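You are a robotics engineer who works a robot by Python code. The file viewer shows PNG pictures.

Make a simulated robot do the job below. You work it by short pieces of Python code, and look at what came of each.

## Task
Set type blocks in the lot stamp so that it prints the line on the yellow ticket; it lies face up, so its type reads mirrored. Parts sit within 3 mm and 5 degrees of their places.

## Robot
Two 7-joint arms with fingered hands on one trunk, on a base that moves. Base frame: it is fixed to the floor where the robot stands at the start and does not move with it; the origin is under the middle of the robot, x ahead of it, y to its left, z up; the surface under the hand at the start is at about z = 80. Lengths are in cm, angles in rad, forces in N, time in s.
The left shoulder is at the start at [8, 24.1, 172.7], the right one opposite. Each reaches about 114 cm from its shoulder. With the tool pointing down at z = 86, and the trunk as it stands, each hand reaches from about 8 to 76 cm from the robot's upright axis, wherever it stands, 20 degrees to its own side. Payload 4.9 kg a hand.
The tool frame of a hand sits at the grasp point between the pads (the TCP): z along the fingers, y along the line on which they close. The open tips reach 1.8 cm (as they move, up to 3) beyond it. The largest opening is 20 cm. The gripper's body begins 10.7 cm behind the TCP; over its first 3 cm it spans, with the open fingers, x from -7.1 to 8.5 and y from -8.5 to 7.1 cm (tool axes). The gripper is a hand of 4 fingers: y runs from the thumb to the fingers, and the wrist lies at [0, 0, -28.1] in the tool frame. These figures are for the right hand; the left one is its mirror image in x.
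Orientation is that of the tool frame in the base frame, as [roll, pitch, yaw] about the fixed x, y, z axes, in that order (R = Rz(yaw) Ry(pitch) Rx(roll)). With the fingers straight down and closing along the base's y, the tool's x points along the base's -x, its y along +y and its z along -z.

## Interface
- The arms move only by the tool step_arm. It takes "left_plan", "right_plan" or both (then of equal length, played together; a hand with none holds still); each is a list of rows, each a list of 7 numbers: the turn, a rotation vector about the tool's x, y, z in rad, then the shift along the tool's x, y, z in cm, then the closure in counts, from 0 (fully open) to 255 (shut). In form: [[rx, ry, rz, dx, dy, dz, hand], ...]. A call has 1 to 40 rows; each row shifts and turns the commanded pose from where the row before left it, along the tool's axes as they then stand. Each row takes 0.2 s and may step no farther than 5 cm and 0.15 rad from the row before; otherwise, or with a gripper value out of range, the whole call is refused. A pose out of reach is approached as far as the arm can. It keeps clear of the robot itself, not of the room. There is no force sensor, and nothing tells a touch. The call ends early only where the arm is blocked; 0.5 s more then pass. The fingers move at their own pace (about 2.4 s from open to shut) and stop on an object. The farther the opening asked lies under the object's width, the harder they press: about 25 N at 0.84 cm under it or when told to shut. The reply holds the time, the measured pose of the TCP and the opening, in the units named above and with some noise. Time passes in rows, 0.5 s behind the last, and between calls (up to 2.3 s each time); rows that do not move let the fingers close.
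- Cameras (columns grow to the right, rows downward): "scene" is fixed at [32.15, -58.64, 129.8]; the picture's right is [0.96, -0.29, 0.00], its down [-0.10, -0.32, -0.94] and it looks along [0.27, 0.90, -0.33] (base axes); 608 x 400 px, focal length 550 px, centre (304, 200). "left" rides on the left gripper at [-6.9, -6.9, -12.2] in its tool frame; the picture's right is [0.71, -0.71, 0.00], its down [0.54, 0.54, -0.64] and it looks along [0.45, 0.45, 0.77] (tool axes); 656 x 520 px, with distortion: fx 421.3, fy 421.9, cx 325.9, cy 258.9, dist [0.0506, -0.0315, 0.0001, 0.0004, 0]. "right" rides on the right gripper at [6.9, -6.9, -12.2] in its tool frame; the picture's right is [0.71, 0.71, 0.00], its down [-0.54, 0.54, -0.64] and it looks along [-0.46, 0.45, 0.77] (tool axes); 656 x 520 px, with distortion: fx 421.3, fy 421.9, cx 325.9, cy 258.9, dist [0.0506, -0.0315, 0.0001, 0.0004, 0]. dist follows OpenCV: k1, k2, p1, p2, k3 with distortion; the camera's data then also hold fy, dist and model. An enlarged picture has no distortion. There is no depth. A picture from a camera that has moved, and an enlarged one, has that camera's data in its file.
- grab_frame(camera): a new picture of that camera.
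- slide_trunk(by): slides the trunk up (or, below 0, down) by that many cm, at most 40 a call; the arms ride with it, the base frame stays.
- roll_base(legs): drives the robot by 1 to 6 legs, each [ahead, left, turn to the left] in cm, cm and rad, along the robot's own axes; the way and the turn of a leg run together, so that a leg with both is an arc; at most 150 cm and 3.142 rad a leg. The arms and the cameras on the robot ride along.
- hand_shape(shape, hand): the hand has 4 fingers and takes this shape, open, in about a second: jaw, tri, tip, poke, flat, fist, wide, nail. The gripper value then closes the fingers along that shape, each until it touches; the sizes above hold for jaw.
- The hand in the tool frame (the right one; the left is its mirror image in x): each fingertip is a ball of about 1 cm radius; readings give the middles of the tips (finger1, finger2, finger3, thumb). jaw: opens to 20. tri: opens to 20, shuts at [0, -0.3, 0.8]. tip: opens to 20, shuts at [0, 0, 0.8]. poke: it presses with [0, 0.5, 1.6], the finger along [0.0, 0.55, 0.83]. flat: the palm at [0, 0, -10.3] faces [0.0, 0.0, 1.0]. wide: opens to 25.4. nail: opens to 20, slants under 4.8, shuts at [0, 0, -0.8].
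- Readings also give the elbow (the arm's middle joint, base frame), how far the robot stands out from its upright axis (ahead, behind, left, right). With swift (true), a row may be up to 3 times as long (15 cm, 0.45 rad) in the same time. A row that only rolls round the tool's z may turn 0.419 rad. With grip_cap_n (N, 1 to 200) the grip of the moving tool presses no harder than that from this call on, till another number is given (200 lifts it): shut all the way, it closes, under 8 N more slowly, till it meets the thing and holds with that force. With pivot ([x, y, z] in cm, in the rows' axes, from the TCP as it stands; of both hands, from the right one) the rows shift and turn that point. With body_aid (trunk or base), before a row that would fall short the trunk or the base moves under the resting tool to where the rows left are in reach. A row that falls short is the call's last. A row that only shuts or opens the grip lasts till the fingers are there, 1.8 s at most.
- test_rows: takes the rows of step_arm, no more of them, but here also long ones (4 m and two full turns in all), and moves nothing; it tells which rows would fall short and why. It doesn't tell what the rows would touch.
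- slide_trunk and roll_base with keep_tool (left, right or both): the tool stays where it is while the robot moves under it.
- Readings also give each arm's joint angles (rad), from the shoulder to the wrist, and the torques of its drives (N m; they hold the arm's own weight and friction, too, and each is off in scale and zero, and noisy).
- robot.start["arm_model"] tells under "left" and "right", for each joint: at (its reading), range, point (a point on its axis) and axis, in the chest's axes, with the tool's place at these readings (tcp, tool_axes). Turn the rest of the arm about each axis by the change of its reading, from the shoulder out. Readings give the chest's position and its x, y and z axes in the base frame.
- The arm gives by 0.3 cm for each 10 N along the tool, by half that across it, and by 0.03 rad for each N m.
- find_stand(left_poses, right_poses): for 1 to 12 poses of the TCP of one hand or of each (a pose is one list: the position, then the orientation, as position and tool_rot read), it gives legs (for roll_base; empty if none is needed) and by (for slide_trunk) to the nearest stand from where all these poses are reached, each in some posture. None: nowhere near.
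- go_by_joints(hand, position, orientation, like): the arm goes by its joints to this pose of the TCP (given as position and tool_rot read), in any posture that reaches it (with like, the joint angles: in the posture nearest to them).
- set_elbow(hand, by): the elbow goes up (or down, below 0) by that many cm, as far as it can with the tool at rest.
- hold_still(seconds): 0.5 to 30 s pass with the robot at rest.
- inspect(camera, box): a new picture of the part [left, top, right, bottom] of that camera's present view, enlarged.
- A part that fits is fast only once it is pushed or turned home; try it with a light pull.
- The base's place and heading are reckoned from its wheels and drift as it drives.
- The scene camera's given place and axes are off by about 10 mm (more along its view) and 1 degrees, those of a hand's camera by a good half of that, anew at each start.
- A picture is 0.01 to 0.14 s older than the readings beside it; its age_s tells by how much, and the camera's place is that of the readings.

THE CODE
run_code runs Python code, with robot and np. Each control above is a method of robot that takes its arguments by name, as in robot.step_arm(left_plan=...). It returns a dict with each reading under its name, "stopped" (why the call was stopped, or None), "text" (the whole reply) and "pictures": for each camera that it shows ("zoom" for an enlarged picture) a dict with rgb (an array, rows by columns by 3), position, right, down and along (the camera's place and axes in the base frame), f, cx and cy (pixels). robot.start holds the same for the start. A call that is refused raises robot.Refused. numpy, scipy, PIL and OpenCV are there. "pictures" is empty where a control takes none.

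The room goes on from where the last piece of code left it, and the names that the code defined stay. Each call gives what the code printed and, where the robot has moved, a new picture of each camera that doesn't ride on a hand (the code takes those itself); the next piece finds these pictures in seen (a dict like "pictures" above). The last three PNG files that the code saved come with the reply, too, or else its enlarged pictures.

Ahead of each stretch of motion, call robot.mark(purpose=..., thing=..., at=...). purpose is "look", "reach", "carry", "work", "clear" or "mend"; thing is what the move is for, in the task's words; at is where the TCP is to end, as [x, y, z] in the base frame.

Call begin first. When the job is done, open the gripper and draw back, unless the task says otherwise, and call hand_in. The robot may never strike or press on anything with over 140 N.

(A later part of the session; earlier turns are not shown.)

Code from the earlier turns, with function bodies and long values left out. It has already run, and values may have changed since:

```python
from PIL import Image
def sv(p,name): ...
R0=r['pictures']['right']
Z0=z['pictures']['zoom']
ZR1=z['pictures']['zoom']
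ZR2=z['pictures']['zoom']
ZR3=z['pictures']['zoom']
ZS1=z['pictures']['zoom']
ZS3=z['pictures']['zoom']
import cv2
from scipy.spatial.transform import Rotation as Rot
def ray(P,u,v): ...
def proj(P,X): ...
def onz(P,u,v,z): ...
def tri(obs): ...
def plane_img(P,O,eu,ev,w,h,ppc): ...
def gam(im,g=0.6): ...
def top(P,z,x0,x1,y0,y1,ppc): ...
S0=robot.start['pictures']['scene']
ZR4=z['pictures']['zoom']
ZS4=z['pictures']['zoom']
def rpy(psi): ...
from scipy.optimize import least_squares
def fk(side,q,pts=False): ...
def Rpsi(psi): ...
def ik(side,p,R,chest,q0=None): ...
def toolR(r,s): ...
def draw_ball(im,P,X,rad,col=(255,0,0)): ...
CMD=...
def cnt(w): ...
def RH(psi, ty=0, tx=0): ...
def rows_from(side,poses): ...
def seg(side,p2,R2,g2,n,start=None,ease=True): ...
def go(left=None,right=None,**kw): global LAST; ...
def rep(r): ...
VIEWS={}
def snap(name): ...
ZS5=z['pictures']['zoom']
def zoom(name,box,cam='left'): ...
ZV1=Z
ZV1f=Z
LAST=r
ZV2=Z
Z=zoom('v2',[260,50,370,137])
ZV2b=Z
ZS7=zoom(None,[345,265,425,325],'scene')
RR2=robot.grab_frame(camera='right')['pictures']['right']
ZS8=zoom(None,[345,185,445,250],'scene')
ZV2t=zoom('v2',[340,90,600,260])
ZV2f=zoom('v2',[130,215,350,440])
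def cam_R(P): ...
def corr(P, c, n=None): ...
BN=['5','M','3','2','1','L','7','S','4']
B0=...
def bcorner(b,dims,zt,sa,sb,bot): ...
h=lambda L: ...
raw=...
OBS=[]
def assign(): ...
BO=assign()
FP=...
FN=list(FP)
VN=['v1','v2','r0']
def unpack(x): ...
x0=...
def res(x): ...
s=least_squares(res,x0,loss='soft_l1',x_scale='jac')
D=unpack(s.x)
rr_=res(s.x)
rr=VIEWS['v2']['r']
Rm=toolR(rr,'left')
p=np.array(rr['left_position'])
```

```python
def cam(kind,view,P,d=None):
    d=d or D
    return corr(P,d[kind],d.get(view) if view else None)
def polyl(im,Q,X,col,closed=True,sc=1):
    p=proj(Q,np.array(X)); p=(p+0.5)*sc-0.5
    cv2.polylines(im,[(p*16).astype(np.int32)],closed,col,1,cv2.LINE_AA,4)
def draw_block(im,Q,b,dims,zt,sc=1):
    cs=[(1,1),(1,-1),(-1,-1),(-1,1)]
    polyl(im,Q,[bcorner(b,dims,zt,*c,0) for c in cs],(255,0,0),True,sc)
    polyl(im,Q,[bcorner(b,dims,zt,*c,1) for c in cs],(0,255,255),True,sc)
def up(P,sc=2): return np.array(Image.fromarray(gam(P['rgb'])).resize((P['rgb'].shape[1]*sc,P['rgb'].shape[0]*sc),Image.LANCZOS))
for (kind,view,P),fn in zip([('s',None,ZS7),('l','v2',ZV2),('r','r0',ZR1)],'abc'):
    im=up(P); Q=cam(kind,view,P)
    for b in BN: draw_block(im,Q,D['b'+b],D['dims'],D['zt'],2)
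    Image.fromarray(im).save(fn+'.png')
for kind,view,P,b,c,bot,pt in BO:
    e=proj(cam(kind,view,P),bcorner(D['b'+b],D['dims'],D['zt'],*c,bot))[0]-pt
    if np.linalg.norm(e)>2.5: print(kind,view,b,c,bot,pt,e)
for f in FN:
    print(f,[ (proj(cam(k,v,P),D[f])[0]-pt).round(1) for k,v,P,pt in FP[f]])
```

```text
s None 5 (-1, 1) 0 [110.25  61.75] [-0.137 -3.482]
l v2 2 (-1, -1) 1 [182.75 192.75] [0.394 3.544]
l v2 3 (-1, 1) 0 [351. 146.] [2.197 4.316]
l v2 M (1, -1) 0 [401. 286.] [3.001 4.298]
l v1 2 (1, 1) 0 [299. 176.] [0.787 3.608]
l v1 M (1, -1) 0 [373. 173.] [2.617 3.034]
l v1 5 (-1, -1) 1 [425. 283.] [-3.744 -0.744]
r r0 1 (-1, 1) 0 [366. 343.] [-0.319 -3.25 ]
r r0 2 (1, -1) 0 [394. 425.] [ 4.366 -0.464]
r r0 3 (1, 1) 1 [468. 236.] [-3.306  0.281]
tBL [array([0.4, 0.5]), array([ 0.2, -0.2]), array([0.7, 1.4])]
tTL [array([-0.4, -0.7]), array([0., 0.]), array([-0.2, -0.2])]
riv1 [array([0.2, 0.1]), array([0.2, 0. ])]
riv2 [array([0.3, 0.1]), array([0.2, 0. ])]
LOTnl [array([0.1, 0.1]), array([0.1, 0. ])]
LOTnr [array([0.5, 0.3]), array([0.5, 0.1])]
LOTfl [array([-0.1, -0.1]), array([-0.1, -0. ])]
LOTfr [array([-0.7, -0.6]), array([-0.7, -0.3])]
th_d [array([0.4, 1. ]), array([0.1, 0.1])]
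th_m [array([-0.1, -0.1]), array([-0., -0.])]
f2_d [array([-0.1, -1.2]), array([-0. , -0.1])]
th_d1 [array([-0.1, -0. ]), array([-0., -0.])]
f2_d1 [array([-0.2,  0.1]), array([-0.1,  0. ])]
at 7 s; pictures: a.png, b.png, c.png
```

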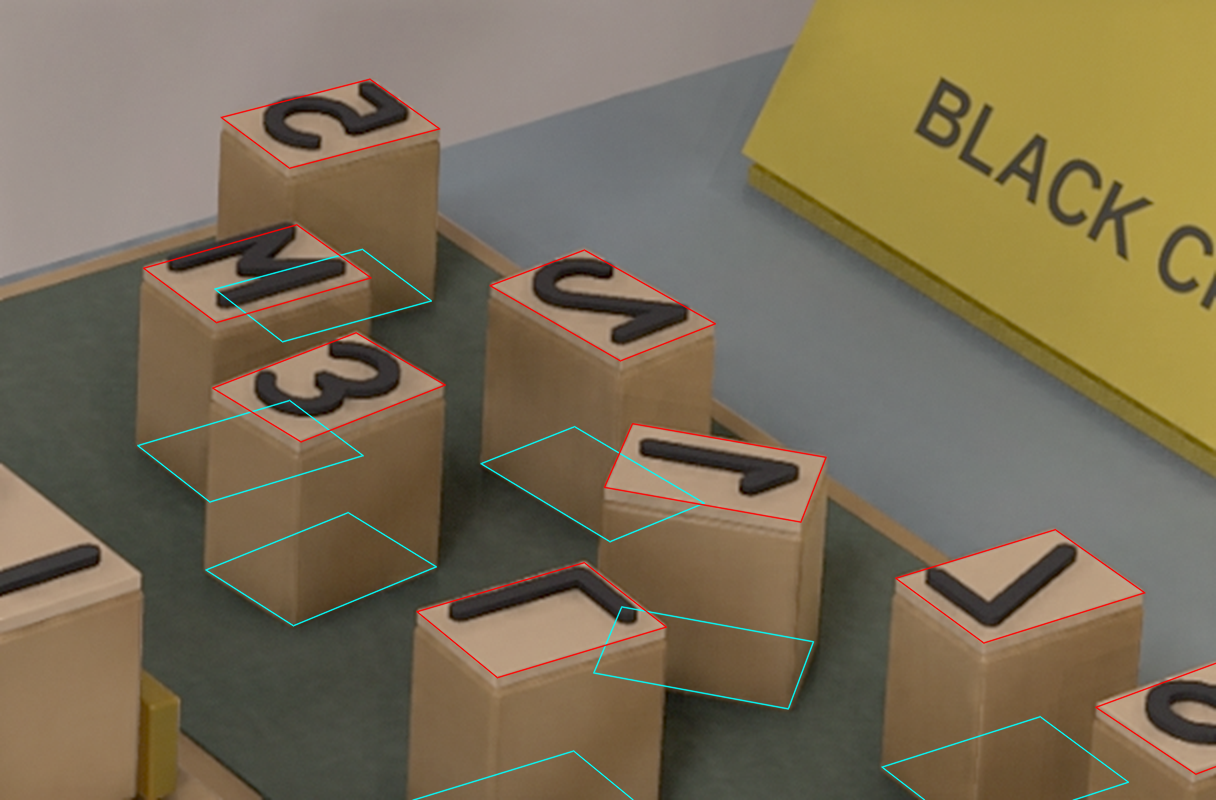

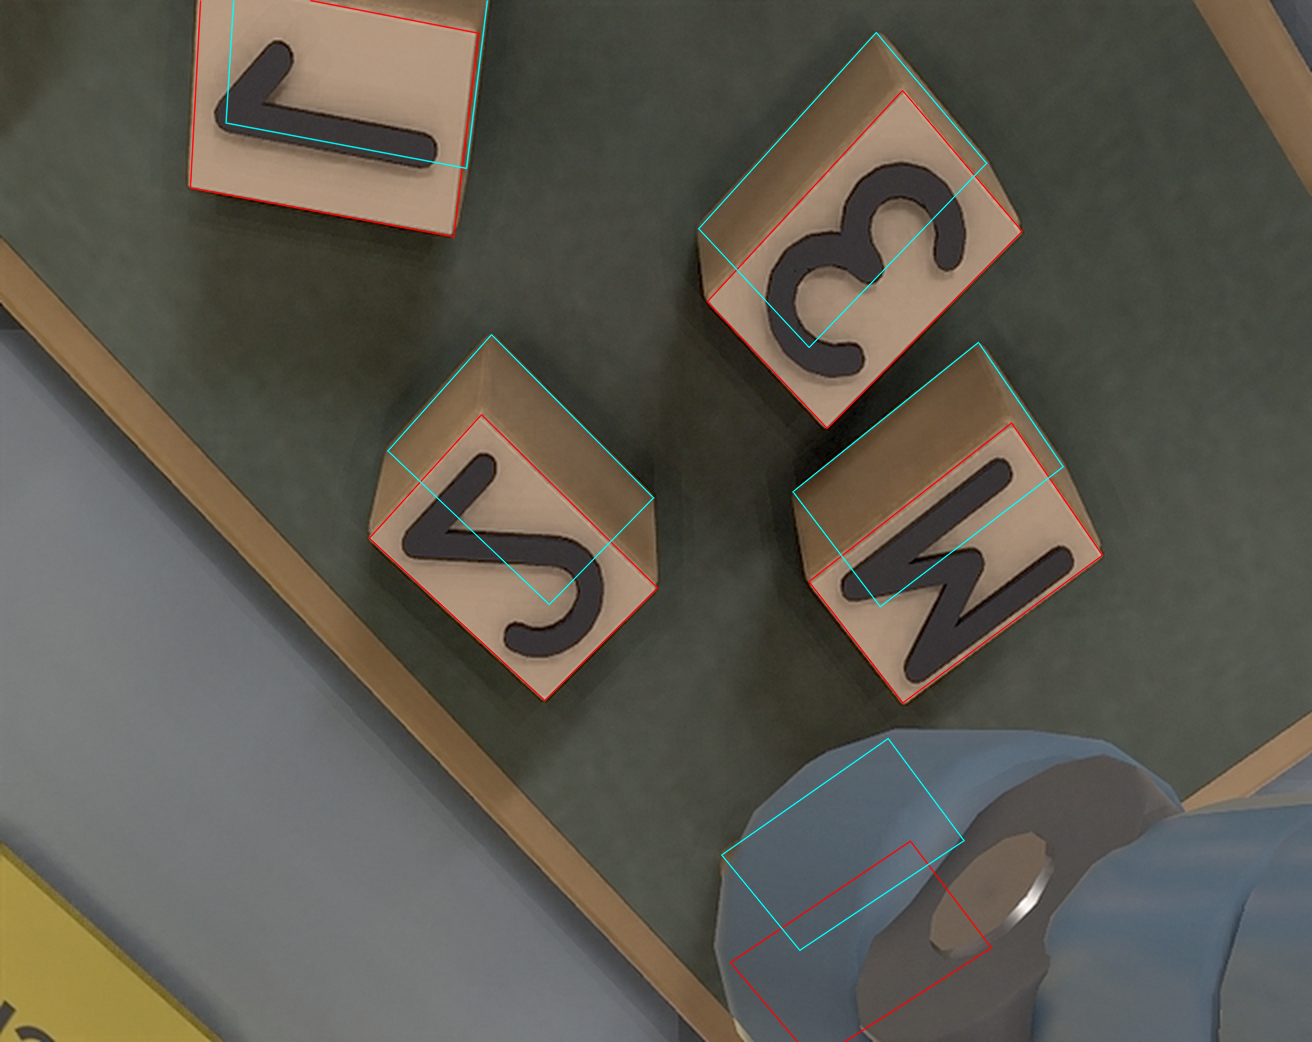

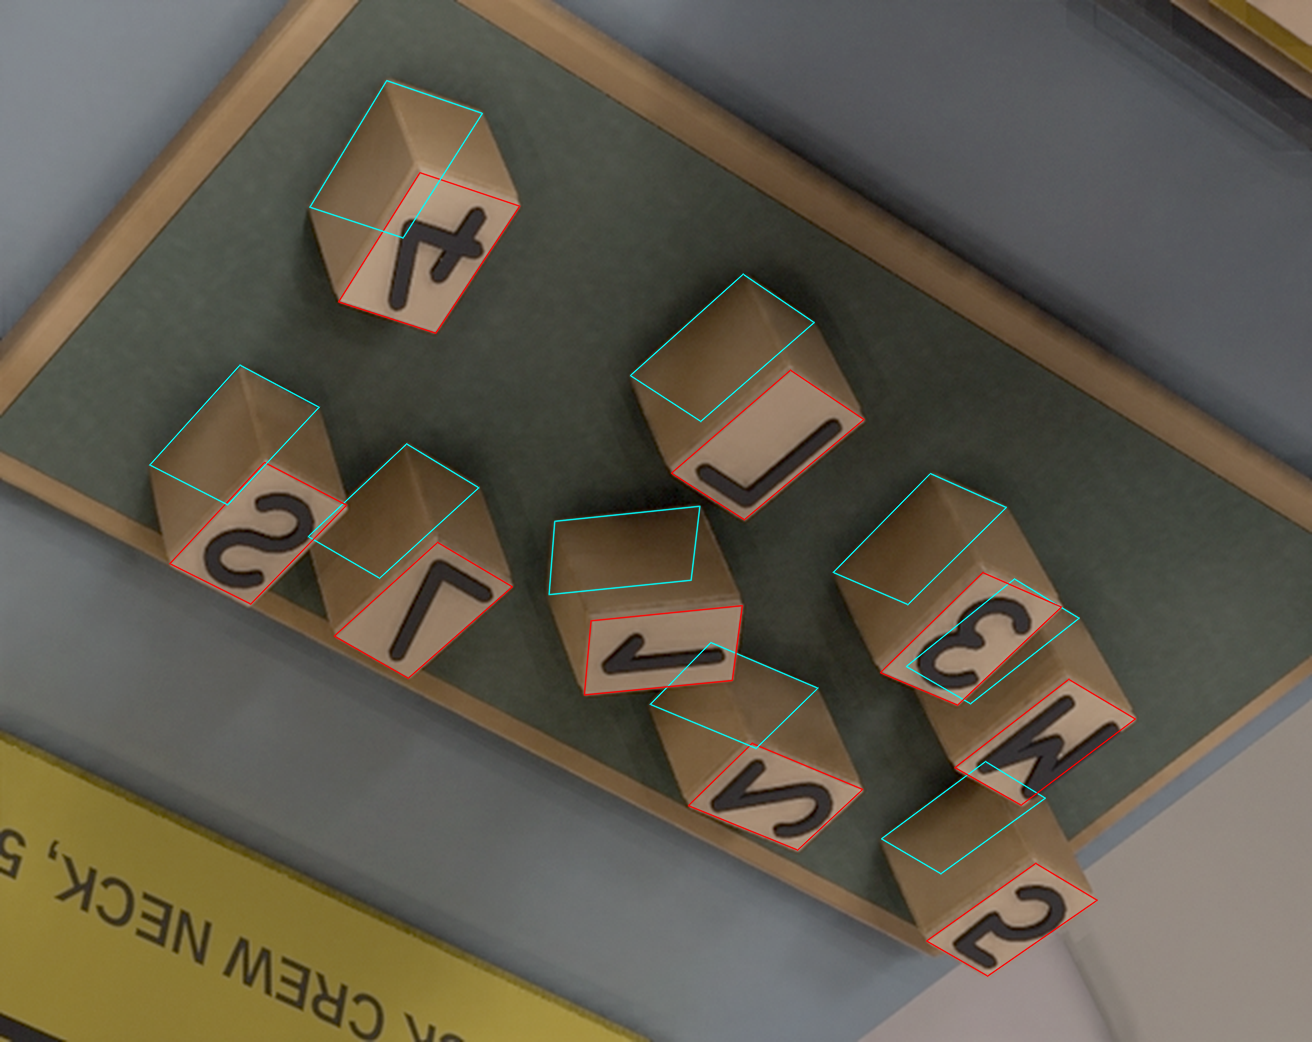

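```python
def res2(x):
    r=res(x); r[-2]=0; return r
s=least_squares(res2,s.x,loss='soft_l1',x_scale='jac'); D=unpack(s.x); X0=s.x.copy()
for k in ['s','l','r','dims','zt','b2','b3','bM','b1','b5']: print(k,D[k])
rr=VIEWS['v2']['r']; Rm=toolR(rr,'left'); p=np.array(rr['left_position'])
for f in ('th_d','th_m','f2_d'): print(f,Rm.T@(D[f]-p))
SIL={'f2':[(cam('s',None,ZS8),h([(509,520),(515,555),(535,583),(565,602),(600,609),(635,603),(660,580)])),(cam('l','v2',ZV2f),h([(745,100),(780,66),(835,53),(900,66),(960,105),(990,160),(997,205)]))],
'th':[(cam('s',None,ZS8),h([(225,655),(255,688),(295,697),(335,690),(370,668),(390,635),(394,605)])),(cam('l','v2',ZV2t),h([(230,312),(150,338),(95,385),(62,450),(55,520),(72,585),(110,640)]))]}
for k,y in (('f2',2.4),('th',-2.47)):
    rays=[ray(Q,*pt) for Q,pts in SIL[k] for pt in pts]
    f=lambda x:[np.linalg.norm(np.cross(x[:3]-o,d))-x[3] for o,d in rays]
    ss=least_squares(f,np.r_[p+Rm@np.array([0,y,0.8]),1.2]); print(k,Rm.T@(ss.x[:3]-p),ss.x[3],ss.fun)
```

```text
s [-0.349 -0.947  0.116 -0.003 -0.003 -0.001]
l [ 0.002  0.018 -0.056 -0.008 -0.003 -0.002]
r [ 0.011 -0.423 -0.001 -0.012 -0.007 -0.009]
dims [2.492 1.71  2.689]
zt 83.48857404602387
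b2 [ 70.294  20.359 108.903]
b3 [ 65.983  19.359 199.388]
bM [66.242 22.47  12.805]
b1 [ 69.84   15.927 -36.598]
b5 [68.847 26.211 11.377]
th_d [-1.209 -4.058 -1.173]
th_m [-1.355 -6.666 -4.364]
f2_d [-1.205  4.22  -0.714]
f2 [-0.186  2.565  1.049] 1.2684500301949724 [-0.023  0.002 -0.002 -0.004  0.007  0.03  -0.039 -0.012  0.038  0.007
 -0.033 -0.006  0.006  0.028]
th [-0.2   -3.022  0.997] 1.2808746917296656 [-0.018  0.038 -0.004 -0.021 -0.003  0.001 -0.011 -0.009  0.     0.013
  0.01   0.004 -0.     0.001]
at 7 s; pictures: none, as the robot has not moved
```

```python
QS0=cam('s',None,S0); QR0=cam('r','r0',R0)
Zr=cam('r','r0',ZR3)
print('red top',tri([(cam('s',None,Z0),555,106),(Zr,125,230)]))
print('red base edge', onz(QR0,326,185,80.2), onz(QS0,494,372,80.2))
for pt in [(26,215),(226,225),(125,287)]: print(onz(Zr,*pt,97.6))
ch=np.array(LAST['chest position'])
qr=np.array(LAST['right_joint angles'])
for tgt in [(65.6,-27.2,104.5),(74,-28,107),(80,-28,108),(80,-34,108),(84,-30,110)]:
    q,e=ik('right',np.array(tgt),Rpsi(90),ch,qr)
    _,_,Pj=fk('right',q,True)
    el,wr=Pj[3]+ch,Pj[5]+ch
    out=[]
    for X in ([52.6,19.6,92],[54.6,11,92],[68.8,26.2,86]):
        o=QS0['position']; d=(np.array(X)-o); d/=np.linalg.norm(d)
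        out.append(round(min(np.linalg.norm(np.cross(el+(wr-el)*t-o,d)) for t in np.linspace(0,1,50)),1))
    print(tgt,q,round(e,2),el,out)
```

```text
red top (array([77.954, -0.73 , 98.703]), [np.float64(0.11106810399979344), np.float64(0.11106810399979315)])
red base edge [76.277 -2.689 80.2  ] [77.675 -1.915 80.2  ]
[80.62  -2.345 97.6  ]
[76.709  2.086 97.6  ]
[80.94   2.097 97.6  ]
(65.6, -27.2, 104.5) [ 0.224  0.337 -0.221  1.667  0.079 -1.999 -1.554] 0.0 [ 26.337 -27.547 119.17 ] [np.float64(7.0), np.float64(8.8), np.float64(9.0)]
(74, -28, 107) [ 0.192  0.539 -0.204  1.415  0.111 -1.946 -1.546] 0.0 [ 34.085 -28.517 123.767] [np.float64(8.0), np.float64(9.7), np.float64(9.7)]
(80, -28, 108) [ 0.159  0.689 -0.191  1.179  0.126 -1.862 -1.546] 0.0 [ 39.274 -28.513 128.169] [np.float64(11.0), np.float64(12.3), np.float64(12.0)]
(80, -34, 108) [ 0.235  0.703 -0.184  1.153  0.122 -1.851 -1.631] 0.0 [ 39.294 -31.03  128.623] [np.float64(10.3), np.float64(11.5), np.float64(11.1)]
(84, -30, 110) [ 0.16   0.813 -0.179  1.     0.133 -1.808 -1.577] 0.0 [ 42.915 -29.216 132.353] [np.float64(15.2), np.float64(16.1), np.float64(15.1)]
at 7 s; pictures: none, as the robot has not moved
```

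```python
r=robot.hand_shape(shape='tri',hand='left'); LAST=r; CMD['left'][2]=0; rep(r)
P=robot.grab_frame(camera='left')['pictures']['left']; Image.fromarray(gam(P['rgb'])).save('a.png')
```

```text
t 7.7 stopped None pos [69.92, 21.38, 95.16] err [-0.08 -0.12  0.16] roterr(mrad) [-1.41  -2.133  0.046] w 18.94
 tips [[-11.24, 0.01, 0.71], [-0.02, 10.76, 0.83], [11.09, 0.05, 0.73], [0.1, -10.78, 0.93]]  q [-0.101, 0.37, 0.08, 1.395, -0.028, -1.758, 0.335]  tau [-0.78, 25.37, -0.64, 12.98, 0.05, 0.15, 0.07] chest [0.57, -0.1, 159.94]
at 8 s; pictures: scene, a.png
```

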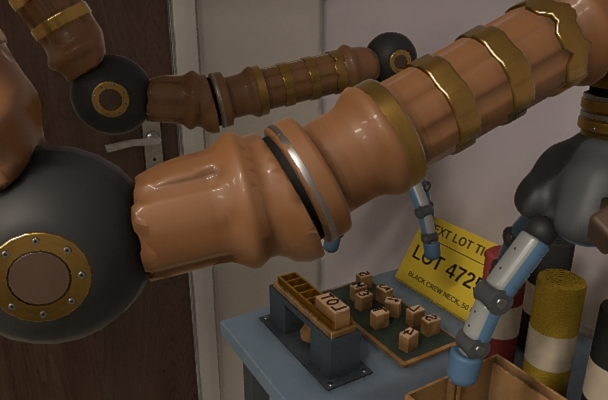

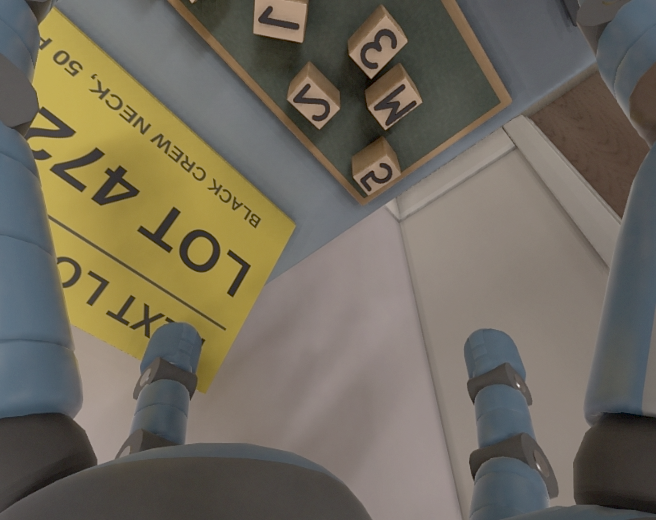

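```python
Z=zoom('v2',[270,50,430,205]); ZV2c=Z
n=13
Lp=seg('left',[70.2,20.9,94.5],RH(-72),cnt(3.4),n)
Rp=seg('right',[80,-28,109.5],CMD['right'][1],0,n)
print(np.abs(np.array(rows_from('left',Lp))).max(0))
r=go(left=Lp,right=Rp)
P=snap('v3'); Image.fromarray(gam(P['rgb'])).save('a.png')
ZS9=zoom(None,[320,160,470,260],'scene'); Image.fromarray(gam(ZS9['rgb'])).resize((1216,800),Image.LANCZOS).save('b.png')
```

```text
[  0.      0.      0.155   0.053   0.05    0.049 212.   ]
t 11.7 stopped None pos [70.04, 20.84, 94.64] err [-0.16 -0.06  0.14] roterr(mrad) [ 0.872 -0.768 -1.159] w 3.32
 tips [[-2.54, -0.09, 0.82], [0.05, 2.51, 0.84], [2.51, 0.01, 0.85], [-0.06, -2.74, 0.79]]  q [0.082, 0.377, -0.19, 1.379, 0.07, -1.745, -1.15]  tau [-0.27, 25.35, 0.15, 12.48, -0.02, 0.09, 0.12] chest [0.88, 0.04, 159.85]
cam in tool [ -6.804  -6.974 -12.133] [0.4549, 0.454, 0.7661]
at 12 s; pictures: scene, a.png, b.png
```

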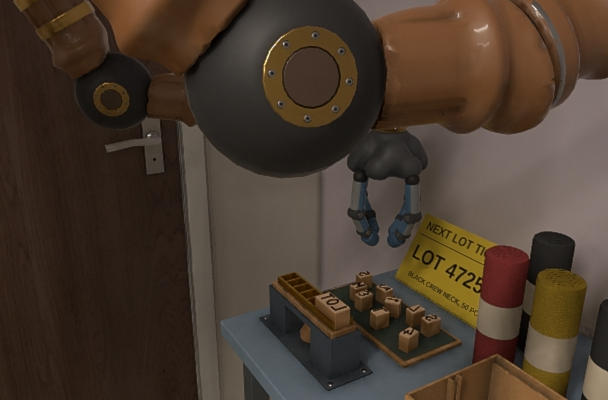

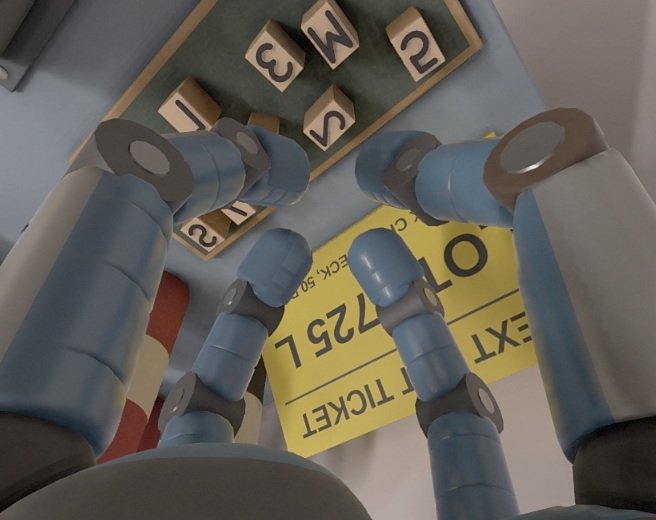

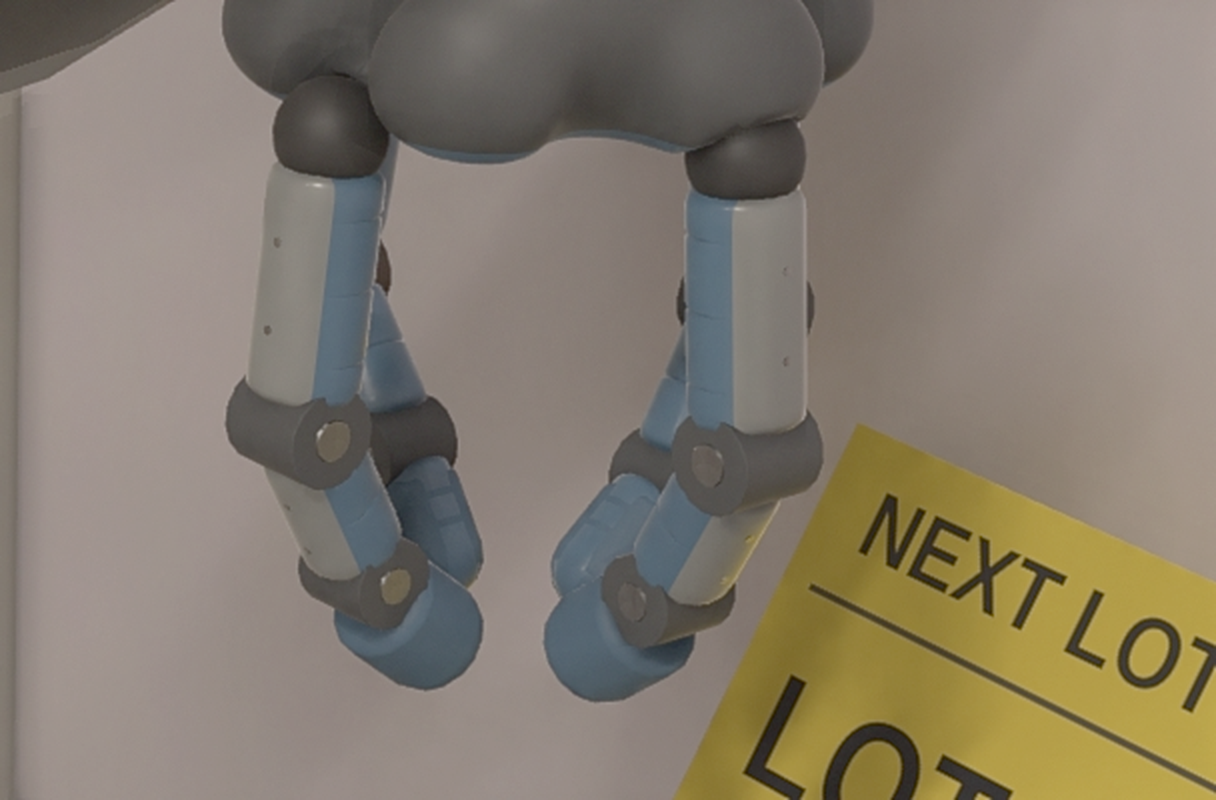

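```python
ZV3=zoom('v3',[235,0,455,174]); ZV3b=zoom('v3',[60,60,300,270]); ZV3f=zoom('v3',[200,100,480,330])
from scipy.ndimage import map_coordinates, gaussian_filter
def prep(P):
    if 'g' not in P: P['g']=gaussian_filter((P['rgb']/255.)**0.6*255,(0.8,0.8,0))
    return P['g']
def measure(P,Q,X,T,win,minc=3.0,mask=None):
    # X: model points, T: edge directions; returns found pixels, normals, ok
    g=prep(P); p=proj(Q,X); t=proj(Q,X+0.01*T)-p; t/=np.linalg.norm(t,axis=1)[:,None]; n=np.c_[-t[:,1],t[:,0]]
    s=np.arange(-win-1,win+1.01,0.5); prof=0
    for k in (-2,-1,0,1,2):
        q=p[:,None,:]+n[:,None,:]*s[None,:,None]+t[:,None,:]*k
        prof=prof+np.stack([map_coordinates(g[...,c],[q[...,1],q[...,0]],order=1,mode='nearest') for c in range(3)],-1)/5
    G=np.linalg.norm(prof[:,2:]-prof[:,:-2],axis=2); ss=s[1:-1]
    W=G*np.exp(-0.5*(ss/(win*1.2))**2)
    i=np.argmax(W[:,1:-1],1)+1; a=np.arange(len(p))
    y0,y1,y2=G[a,i-1],G[a,i],G[a,i+1]
    den=y0-2*y1+y2; off=np.where(den<-1e-6,0.5*(y0-y2)/np.minimum(den,-1e-6),0)
    d=ss[i]+0.5*np.clip(off,-1,1); H,Wd=g.shape[:2]
    ok=(y1>minc)&(y1>=y0)&(y1>=y2)&(p[:,0]>4)&(p[:,0]<Wd-5)&(p[:,1]>4)&(p[:,1]<H-5)
    if mask is not None:
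        ok&=~mask[np.clip(p[:,1].astype(int),0,H-1),np.clip(p[:,0].astype(int),0,Wd-1)]
    return p+n*d[:,None],n,ok
def occluded(o,X,boxes,eps=0.03):
    occ=np.zeros(len(X),bool)
    for c,R,hs in boxes:
        a=R.T@(o-c); d=(X-o)@R; hh=np.array(hs)-eps
        with np.errstate(divide='ignore',invalid='ignore'):
            t1=(-hh-a)/d; t2=(hh-a)/d
        tn=np.minimum(t1,t2).max(1); tf=np.maximum(t1,t2).min(1)
        occ|=(tn<tf)&(tn<1)&(tf>0)
    return occ
def Rz(deg): return Rot.from_euler('z',deg,degrees=True).as_matrix()
def block_samples(dims,n=9):
    # block frame: origin middle of the top face, x = up of the glyph
    A,B,H=dims[0]/2,dims[1]/2,dims[2]; X=[];T=[];K=[]
    for z,k in ((0,'top'),(-H,'bot')):
        for s in (1,-1):
            for t in np.linspace(-0.8,0.8,n):
                X.append([t*A,s*B,z]);T.append([1,0,0]);K.append((k,0,s))
            for t in np.linspace(-0.75,0.75,n-2):
                X.append([s*A,t*B,z]);T.append([0,1,0]);K.append((k,s,0))
    for sa in (1,-1):
        for sb in (1,-1):
            for t in np.linspace(0.15,0.9,n-2):
                X.append([sa*(A-0.02),sb*(B-0.02),-t*H]);T.append([0,0,1]);K.append(('ver',sa,sb))
    return np.array(X,float),np.array(T,float),K
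def block_use(K,oc,dims):
    # oc: camera in the block frame; silhouettes and top edges
    fa={s:oc[0]*s>dims[0]/2 for s in (1,-1)}; fb={s:oc[1]*s>dims[1]/2 for s in (1,-1)}; w=[]
    for k,sa,sb in K:
        if k=='ver': w.append(1.0 if fa[sa]!=fb[sb] else 0)
        else:
            f=fa[sa] if sa else fb[sb]
            w.append((0.35 if f else 1.0) if k=='top' else (0.8 if f else 0))
    return np.array(w)
def bluemask(P,grow=7):
    im=P['rgb'].astype(float); m=(im[...,2]>im[...,0]*1.45+4)
    m=cv2.morphologyEx(m.astype(np.uint8),cv2.MORPH_OPEN,np.ones((3,3),np.uint8))
    return cv2.dilate(m,np.ones((2*grow+1,2*grow+1),np.uint8))>0
Q3=cam('l',None,ZV3); im=up(ZV3)
for b in BN: draw_block(im,Q3,D['b'+b],D['dims'],D['zt'],2)
Image.fromarray(im).save('a.png')
Image.fromarray(up(ZV3f)).save('b.png')
Image.fromarray(up(ZR4)).save('c.png')
```

```text
at 12 s; pictures: a.png, b.png, c.png
```

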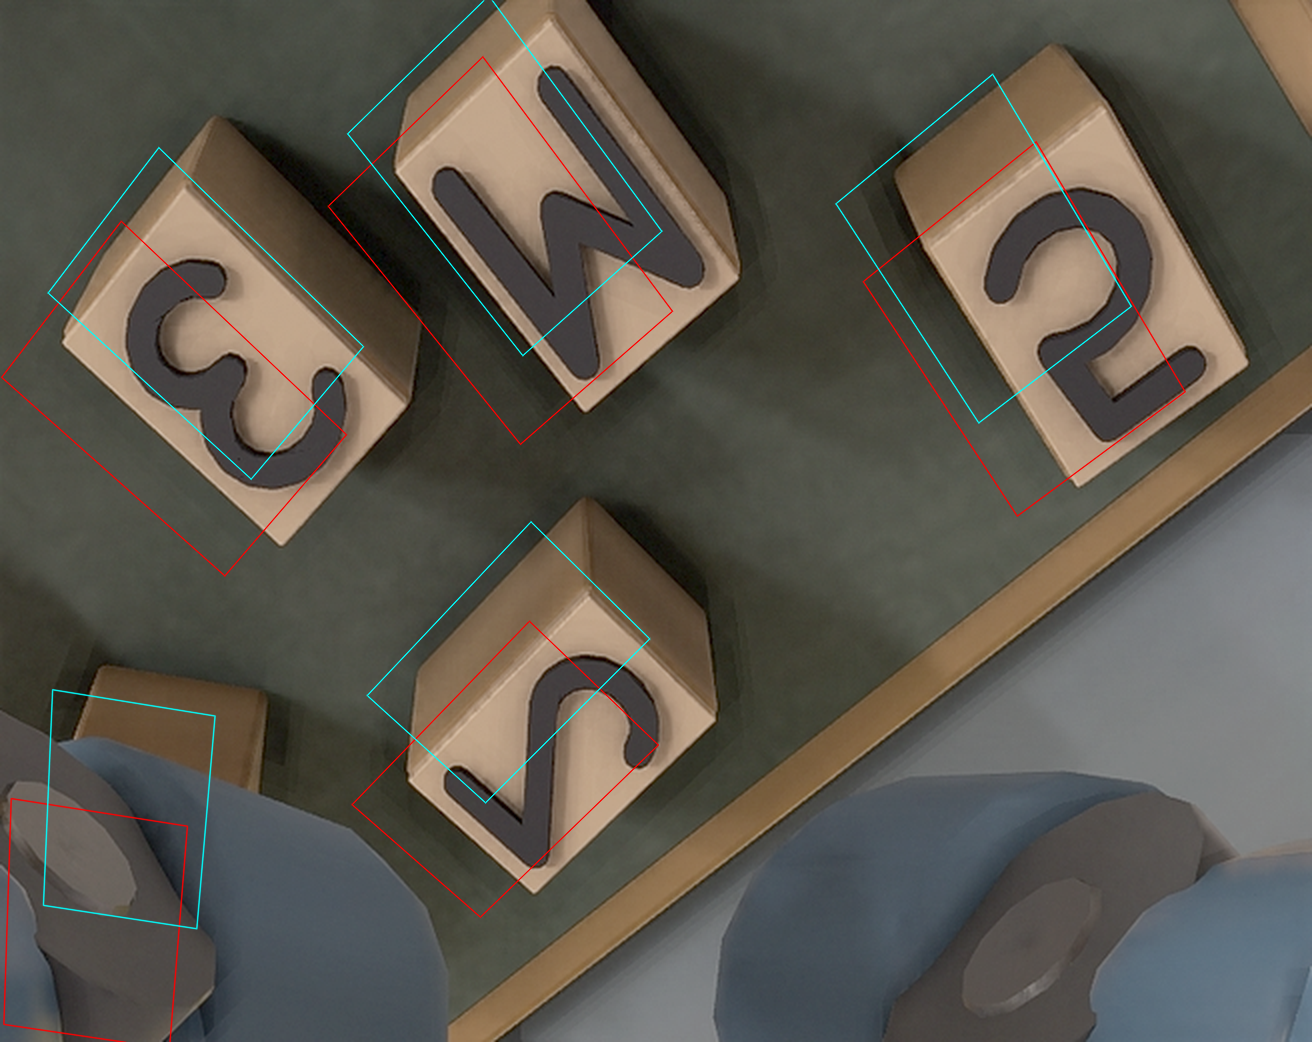

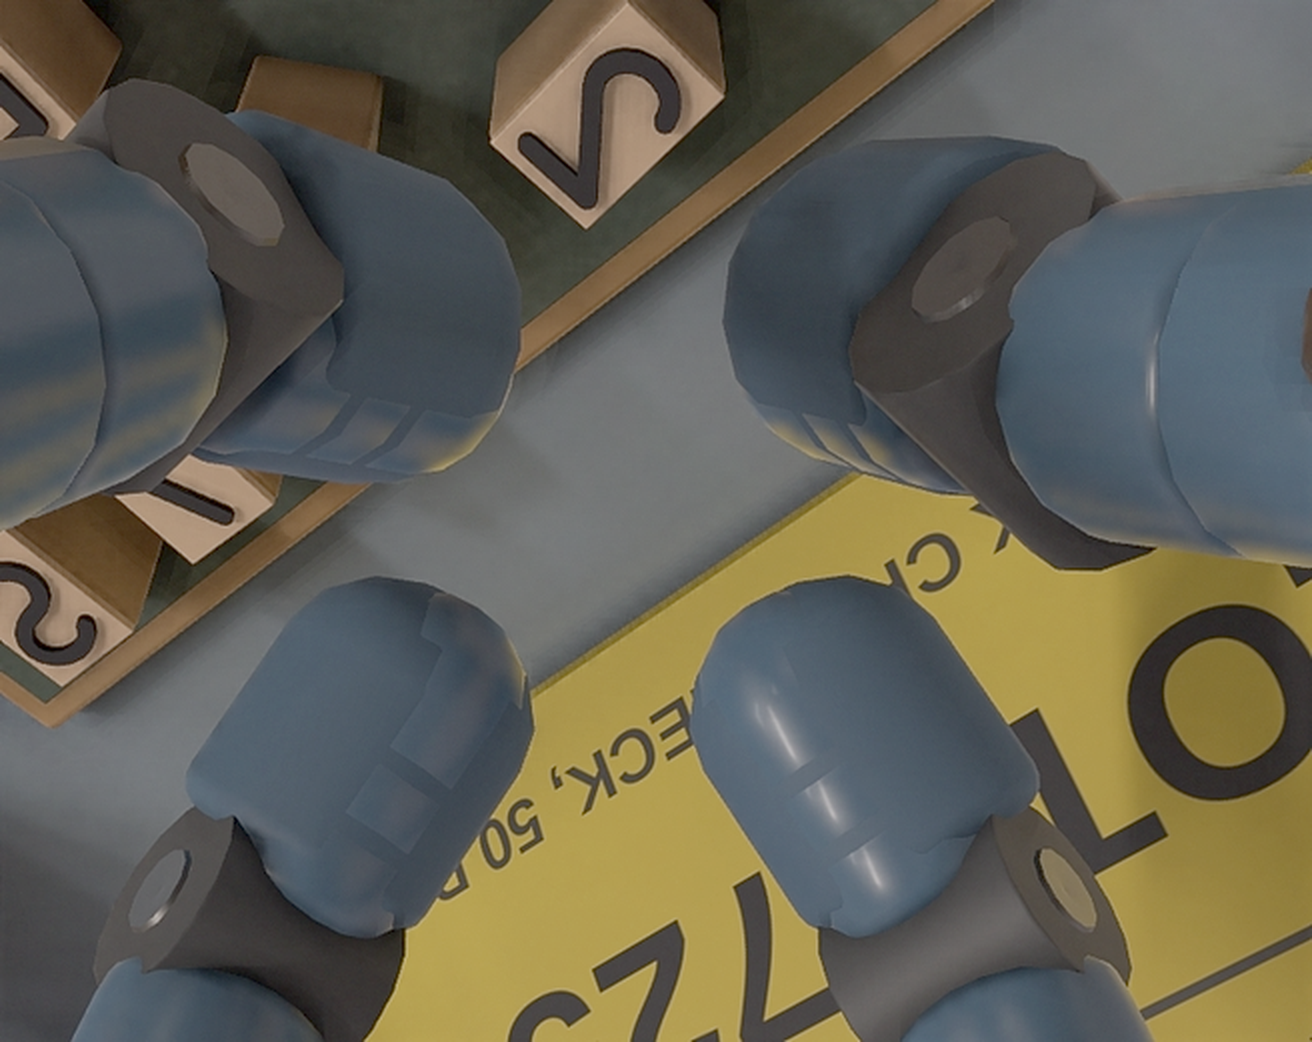

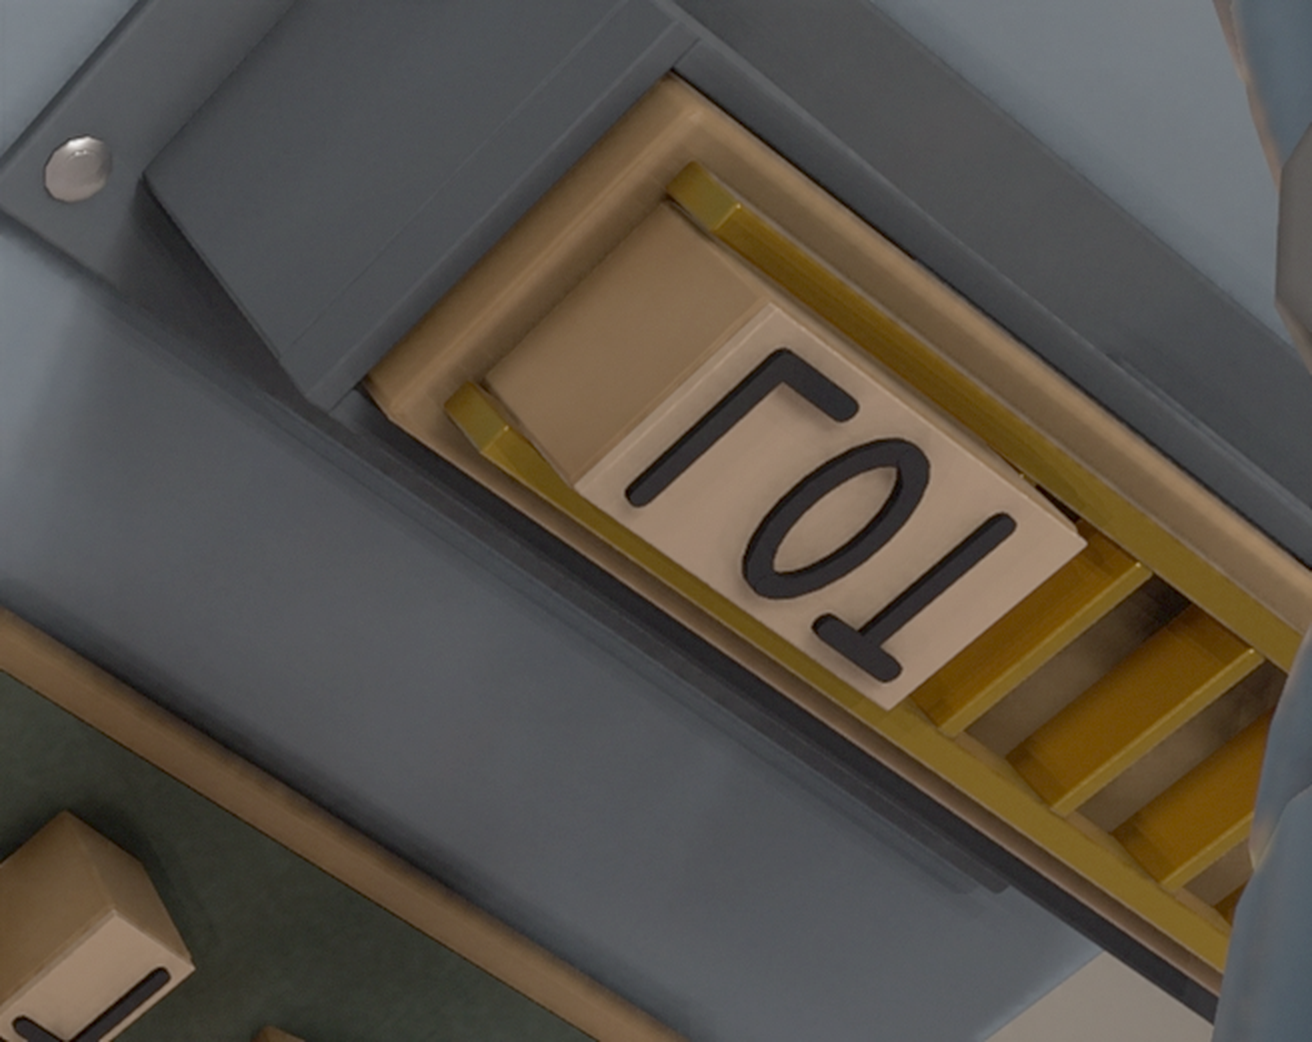

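```python
NOMp=np.array([-6.88,-6.88,-12.22])
al=np.array([0.4543,0.4543,0.7663]); al/=np.linalg.norm(al); rt=np.array([1,-1,0])/np.sqrt(2); NOMR=np.array([rt,np.cross(al,rt),al]).T
def tool_prior(name):
    V=VIEWS[name]; r=V['r']; R1=toolR(r,'left'); p1=np.array(r['left_position'])
    R2=cam_R(V['P'])@NOMR.T; p2=np.array(V['P']['position'])-R2@NOMp
    return (p1+p2)/2, Rot.from_matrix([R1,R2]).mean().as_matrix(), p1-p2, Rot.from_matrix(R1@R2.T).as_rotvec()
for v in VIEWS: print(v,tool_prior(v)[2],1000*tool_prior(v)[3], tool_prior(v)[0]-VIEWS[v]['cmd'][0])
TP={}
def tool_of(v,d):
    if v not in TP: TP[v]=tool_prior(v)[:2]
    p,R=TP[v]; n=d.get(v,np.zeros(6)); return p+n[:3],Rot.from_rotvec(n[3:]).as_matrix()@R
def cam(kind,view,P,d=None):
    d=d or D
    if kind!='l': return corr(P,d[kind],d.get(view) if view else None)
    p,R=tool_of(view,d); Q=dict(P); Q['position']=p+R@(NOMp+d['he'][:3]); Q['right'],Q['down'],Q['along']=(R@NOMR@Rot.from_rotvec(d['he'][3:]).as_matrix()).T
    return Q
# stamp frame: origin at the middle of pocket 3 at rim height; x = glyph up (u), y = along the row (v)
# sd: pitch, divider thickness, inner width, rail thickness, LOT top over rim, LOT near end, LOT far end, pocket depth, rail start
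def st_pose(d): s=d['st']; return s[:3],Rot.from_rotvec([s[4],s[5],0]).as_matrix()@Rz(s[3])
def st_samples(d):
    pitch,dv,W,rt,lh,l0,l1,dep,r0=d['sd']; X=[];T=[];K=[]
    end=2.5*pitch+dv/2
    for sx in (1,-1):
        for t in np.linspace(0.02,0.98,40):
            y=r0+(end-r0)*t
            X.append([sx*W/2,y,0]);T.append([0,1,0]);K.append(('rin',sx))
            X.append([sx*(W/2+rt),y,0]);T.append([0,1,0]);K.append(('rout',sx))
    for i in range(6):
        for sy in (1,-1):
            for t in np.linspace(-0.8,0.8,9):
                X.append([t*W/2,(i-2.5)*pitch+sy*dv/2,0]);T.append([1,0,0]);K.append(('div',sy))
    A=d['dims'][0]/2
    for sx in (1,-1):
        for t in np.linspace(0.05,0.95,14): X.append([sx*A,l0+(l1-l0)*t,lh]);T.append([0,1,0]);K.append(('lotx',sx))
    for y,sy in ((l0,1),(l1,-1)):
        for t in np.linspace(-0.8,0.8,9): X.append([t*A,y,lh]);T.append([1,0,0]);K.append(('loty',sy))
    return np.array(X,float),np.array(T,float),K
def st_boxes(d):
    p,R=st_pose(d); pitch,dv,W,rt,lh,l0,l1,dep,r0=d['sd']
    return [(p+R@np.array([0,(l0+l1)/2,(lh-dep)/2]),R,[d['dims'][0]/2,(l0-l1)/2,(lh+dep)/2])]
def blk_pose(b,d):
    v=d['b'+b]; return np.array([v[0],v[1],d['zt'][0]]),Rz(v[2])
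def blk_box(p,R,dims): return (p-R[:,2]*dims[2]/2,R,np.array(dims)/2)
Dold=D
D={k:np.atleast_1d(np.array(v,float)).copy() for k,v in Dold.items() if k in ('s','r','r0','dims','zt') or k[0]=='b'}
D['he']=np.r_[NOMR@Dold['l'][:3],Dold['l'][3:]]
for v in VIEWS: D[v]=np.zeros(6)
# rough stamp points
qs=cam('s',None,ZS4); qr=cam('r','r0',ZR4)
for n,a,b in [('rail near outer',(815,729),(742,204)),('rail near inner',(838,724),(716,233)),('rail far outer',(1054,650),(480,457)),('rail near foot',(838,797),(667,192)),('div1 near',(519,444),(1150,572)),('div2 near',(432,367),(1263,656)),('div2 far',(601,313),(1062,816))]:
    print(n,tri([(qs,*h([a])[0]),(qr,*h([b])[0])]))
for k in ('LOTnl','LOTnr','LOTfl','LOTfr'): print(k,Dold[k])
```

```text
v1 [-0.078 -0.113 -0.027] [ 0.127  2.364 -0.469] [-0.061 -0.124  0.103]
v2 [-0.176 -0.128  0.024] [-0.173  1.657 -0.86 ] [-0.132 -0.056  0.178]
v3 [-0.051 -0.121  0.084] [-0.356  0.51  -0.363] [-0.134  0.     0.098]
rail near outer (array([54.734,  4.154, 88.775]), [np.float64(0.01802946400063459), np.float64(0.018029464000637027)])
rail near inner (array([55.072,  4.324, 88.69 ]), [np.float64(0.03349369338883815), np.float64(0.03349369338883485)])
rail far outer (array([58.099,  5.021, 88.742]), [np.float64(0.02044354632592851), np.float64(0.020443546325940094)])
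rail near foot (array([55.105,  4.267, 87.686]), [np.float64(0.005944786547305052), np.float64(0.005944786547313252)])
div1 near (array([53.351, 11.744, 88.701]), [np.float64(0.08319589574631438), np.float64(0.08319589574629956)])
div2 near (array([52.816, 13.792, 88.773]), [np.float64(0.0446066035353284), np.float64(0.04460660353530788)])
div2 far (array([55.347, 14.417, 88.828]), [np.float64(0.02828477190040547), np.float64(0.028284771900419045)])
LOTnl [55.145  4.224 90.434]
LOTnr [57.592  4.895 90.354]
LOTfl [53.927  9.368 90.37 ]
LOTfr [56.321  9.982 90.391]
at 12 s; pictures: none, as the robot has not moved
```

```python
D['st']=np.array([53.83,15.08,88.74,14.0,0,0]); D['sd']=np.array([2.12,0.25,2.66,0.36,1.65,-5.55,-10.85,1.05,-10.85])
ZS10=zoom(None,[265,255,357,315],'scene'); ZS11=zoom(None,[385,295,465,355],'scene')
PICS=[('s',None,ZS7,'b'),('s',None,ZS11,'b'),('s',None,ZS4,'s'),('s',None,ZS10,'s'),('r','r0',ZR1,'b'),('r','r0',ZR4,'s'),
      ('l','v1',ZV1,'b'),('l','v2',ZV2,'b'),('l','v2',ZV2b,'b'),('l','v2',ZV2c,'b'),('l','v3',ZV3,'b'),('l','v3',ZV3b,'b')]
PICB={id(p[2]):list(BN) for p in PICS}   # blocks standing in the tray in that picture
XT=[] # point terms: (kind, view, P, fn(d)->X, pixel, sigma)
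def freept(name,obs):
    D[name]=tri([(cam(k,v,P),*pt) for k,v,P,pt in obs])[0]
    for k,v,P,pt in obs: XT.append((k,v,P,(lambda d,n=name:d[n]),np.array(pt,float),1.0))
for f in ('tBL','tTL','riv1','riv2'): freept(f,FP[f])
def toolpt(view,fn,obs,sig=1.0):
    def F(d):
        p,R=tool_of(view,d); return p+R@np.array(fn(d))
    for k,P,pt in obs: XT.append((k,view if k=='l' else None,P,F,np.array(pt,float),sig))
D['cw']=np.array([1.1]); D['c3']=np.array([4.2,-0.8, 4.2,-0.8, 4.2,-0.8, 4.2,-1.2]); D['c2']=np.array([4.2,-0.75,4.1,-1.17])
toolpt('v3',lambda d:[-d['c3'][0],-d['cw'][0],d['c3'][1]],[('l',ZV3f,h([(232,193)])[0])])
toolpt('v3',lambda d:[-d['c3'][0],d['cw'][0],d['c3'][1]],[('s',ZS9,h([(396,586)])[0])])
toolpt('v3',lambda d:[-d['cw'][0],d['c3'][2],d['c3'][3]],[('l',ZV3f,h([(160,889)])[0]),('s',ZS9,h([(632,602)])[0])])
toolpt('v3',lambda d:[d['c3'][4],-d['cw'][0],d['c3'][5]],[('l',ZV3f,h([(1068,888)])[0])])
toolpt('v3',lambda d:[-d['cw'][0],-d['c3'][6],d['c3'][7]],[('l',ZV3f,h([(963,270)])[0])])
toolpt('v2',lambda d:[-d['cw'][0],d['c2'][0],d['c2'][1]],[(k,P,pt) for k,v,P,pt in FP['f2_d']])
toolpt('v2',lambda d:[-d['cw'][0],-d['c2'][2],d['c2'][3]],[(k,P,pt) for k,v,P,pt in FP['th_d']])
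def extra(d):
    c=d['c3']; return [(c[0]-c[2])/.05,(c[4]-c[2])/.05,(c[1]-c[3])/.05,(c[5]-c[3])/.05]
PRI={'s':np.r_[[1.]*3,[0.017]*3],'r':np.r_[[.5]*3,[0.01]*3],'he':np.r_[[.5]*3,[0.01]*3],'r0':np.r_[[.06]*3,[0.001]*3]}
VSIG=np.r_[[.06]*3,[0.001]*3]
def gather(win,pics):
    E=[]
    for kind,view,P,what in pics:
        Q=cam(kind,view,P); o=Q['position']; mask=bluemask(P) if kind!='s' else None
        w_=max(2.0,win*P['f']/np.linalg.norm(o-np.array([62,15,85])))
        if 'b' in what:
            boxes=[blk_box(*blk_pose(b,D),D['dims']) for b in PICB[id(P)]]+st_boxes(D)
            X,T,K=block_samples(D['dims'])
            for b in PICB[id(P)]:
                p,R=blk_pose(b,D); w=block_use(K,R.T@(o-p),D['dims']); Xw=p+X@R.T
                if np.min((Xw-o)@Q['along'])<3: continue
                px,n,ok=measure(P,Q,Xw,T@R.T,w_,mask=mask); ok&=(w>0)&~occluded(o,Xw,boxes,0.04)
                if ok.sum()>5: E.append((kind,view,P,'b'+b,np.where(ok)[0],px[ok],n[ok],w[ok]))
        if 's' in what:
            X,T,K=st_samples(D); p,R=st_pose(D); Xw=p+X@R.T; oc=R.T@(o-p)
            w=np.array([ (1.0 if (oc[0]-x[0])*k[1]<0 else 0.4) if k[0] in('rout','lotx') else (1.0 if (oc[0]-x[0])*k[1]>0 else 0.4) if k[0]=='rin' else (1.0 if (oc[1]-x[1])*k[1]<0 else 0.4) for x,k in zip(X,K)])
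            px,n,ok=measure(P,Q,Xw,T@R.T,min(w_,0.1*P['f']/np.linalg.norm(o-p)),mask=mask); ok&=~occluded(o,Xw,st_boxes(D))
            E.append((kind,view,P,'st',np.where(ok)[0],px[ok],n[ok],w[ok]))
    return E
def solve(keys,E,XT_,use_extra=True,nfev=15):
    sizes=[len(D[k]) for k in keys]
    def un(x):
        d=dict(D); i=0
        for k,n in zip(keys,sizes): d[k]=x[i:i+n]; i+=n
        return d
    def f(x):
        d=un(x); r=[]; cc={}
        def C(k,v,P):
            if id(P) not in cc: cc[id(P)]=cam(k,v,P,d)
            return cc[id(P)]
        Xb=block_samples(d['dims'])[0]; Xs=st_samples(d)[0]
        for k,v,P,ob,idx,px,n,w in E:
            if ob=='st': p,R=st_pose(d); X=Xs[idx]
            else: p,R=blk_pose(ob[1:],d); X=Xb[idx]
            r.append(((proj(C(k,v,P),p+X@R.T)-px)*n).sum(1)*w/1.5)
        for k,v,P,F,pt,sg in XT_: r.append((proj(C(k,v,P),F(d))[0]-pt)/sg)
        pr=[d[k]/PRI[k] for k in PRI if k in keys]+[d[v]/VSIG for v in VIEWS if v in keys]+[d['st'][4:]/0.003]
        if use_extra: pr.append(np.array(extra(d)))
        r=np.concatenate(r); r=np.sign(r)*np.sqrt(np.log1p(r*r)+1e-12)
        return np.concatenate([r]+pr)
    s=least_squares(f,np.concatenate([D[k] for k in keys]),x_scale='jac',max_nfev=nfev)
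    D.update({k:v.copy() for k,v in un(s.x).items()}); return s
# first pull v3 in with a few corners
for b,c,pt in [('2',(1,1),(590,595)),('2',(-1,1),(410,778)),('2',(-1,-1),(536,893)),('2',(1,-1),(716,718)),('5',(1,1),(1248,362)),('5',(1,-1),(1078,487)),('3',(1,1),(63,341)),('3',(-1,1),(282,545))]:
    XT.append(('l','v3',ZV3,(lambda d,b=b,c=c:bcorner(d['b'+b],d['dims'],d['zt'][0],*c,0)),np.array(h([pt])[0]),1.0))
keys=[k for k in D]
import time; t0=time.time()
E=gather(0.08,[p for p in PICS if p[1]!='v3']); s=solve(keys,E,XT,nfev=25); print(s.cost,time.time()-t0)
for win in (0.06,0.04):
    E=gather(win,PICS); s=solve(keys,E,XT); print(s.cost,len(s.fun),time.time()-t0)
for k in keys: print(k,D[k])
```

```text
214.45487881123367 35.77936053276062
159.0227982880023 2243 46.66248631477356
85.24977760871738 2029 73.52382159233093
s [-0.495 -0.906 -0.049 -0.003 -0.001 -0.001]
r [-0.208 -0.235  0.165 -0.009 -0.005 -0.006]
r0 [ 0.001 -0.003 -0.004  0.    -0.     0.   ]
dims [2.568 1.773 2.684]
zt [83.275]
b5 [69.092 26.42  10.571]
bM [66.461 22.704 12.973]
b3 [ 66.18   19.553 198.674]
b2 [ 70.534  20.54  108.72 ]
b1 [ 70.066  16.062 -37.034]
bL [ 66.466  13.462 190.139]
b7 [ 72.452  12.459 191.646]
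bS [73.463  9.19  13.223]
b4 [68.201  6.509 24.758]
he [ 0.276  0.364 -0.062 -0.002 -0.007  0.   ]
v1 [ 0.004  0.069  0.014  0.     0.    -0.001]
v2 [ 0.034 -0.022 -0.002 -0.     0.    -0.   ]
v3 [-0.038 -0.046 -0.011 -0.     0.     0.001]
st [53.941 15.522 88.427 13.646 -0.     0.   ]
sd [ 2.103e+00  2.705e-01  3.613e+09  3.467e+09  1.684e+00 -5.698e+00
 -1.101e+01  3.213e+09 -1.764e+09]
tBL [77.03  29.399 80.14 ]
tTL [83.761 31.134 92.133]
riv1 [54.066  2.512 79.999]
riv2 [59.892  3.917 80.012]
cw [1.006]
c3 [ 4.507 -0.607  4.507 -0.595  4.508 -0.579  4.108 -1.148]
c2 [ 4.526 -0.517  3.869 -1.082]
at 12 s; pictures: 063_zoom.png, 064_zoom.png
```

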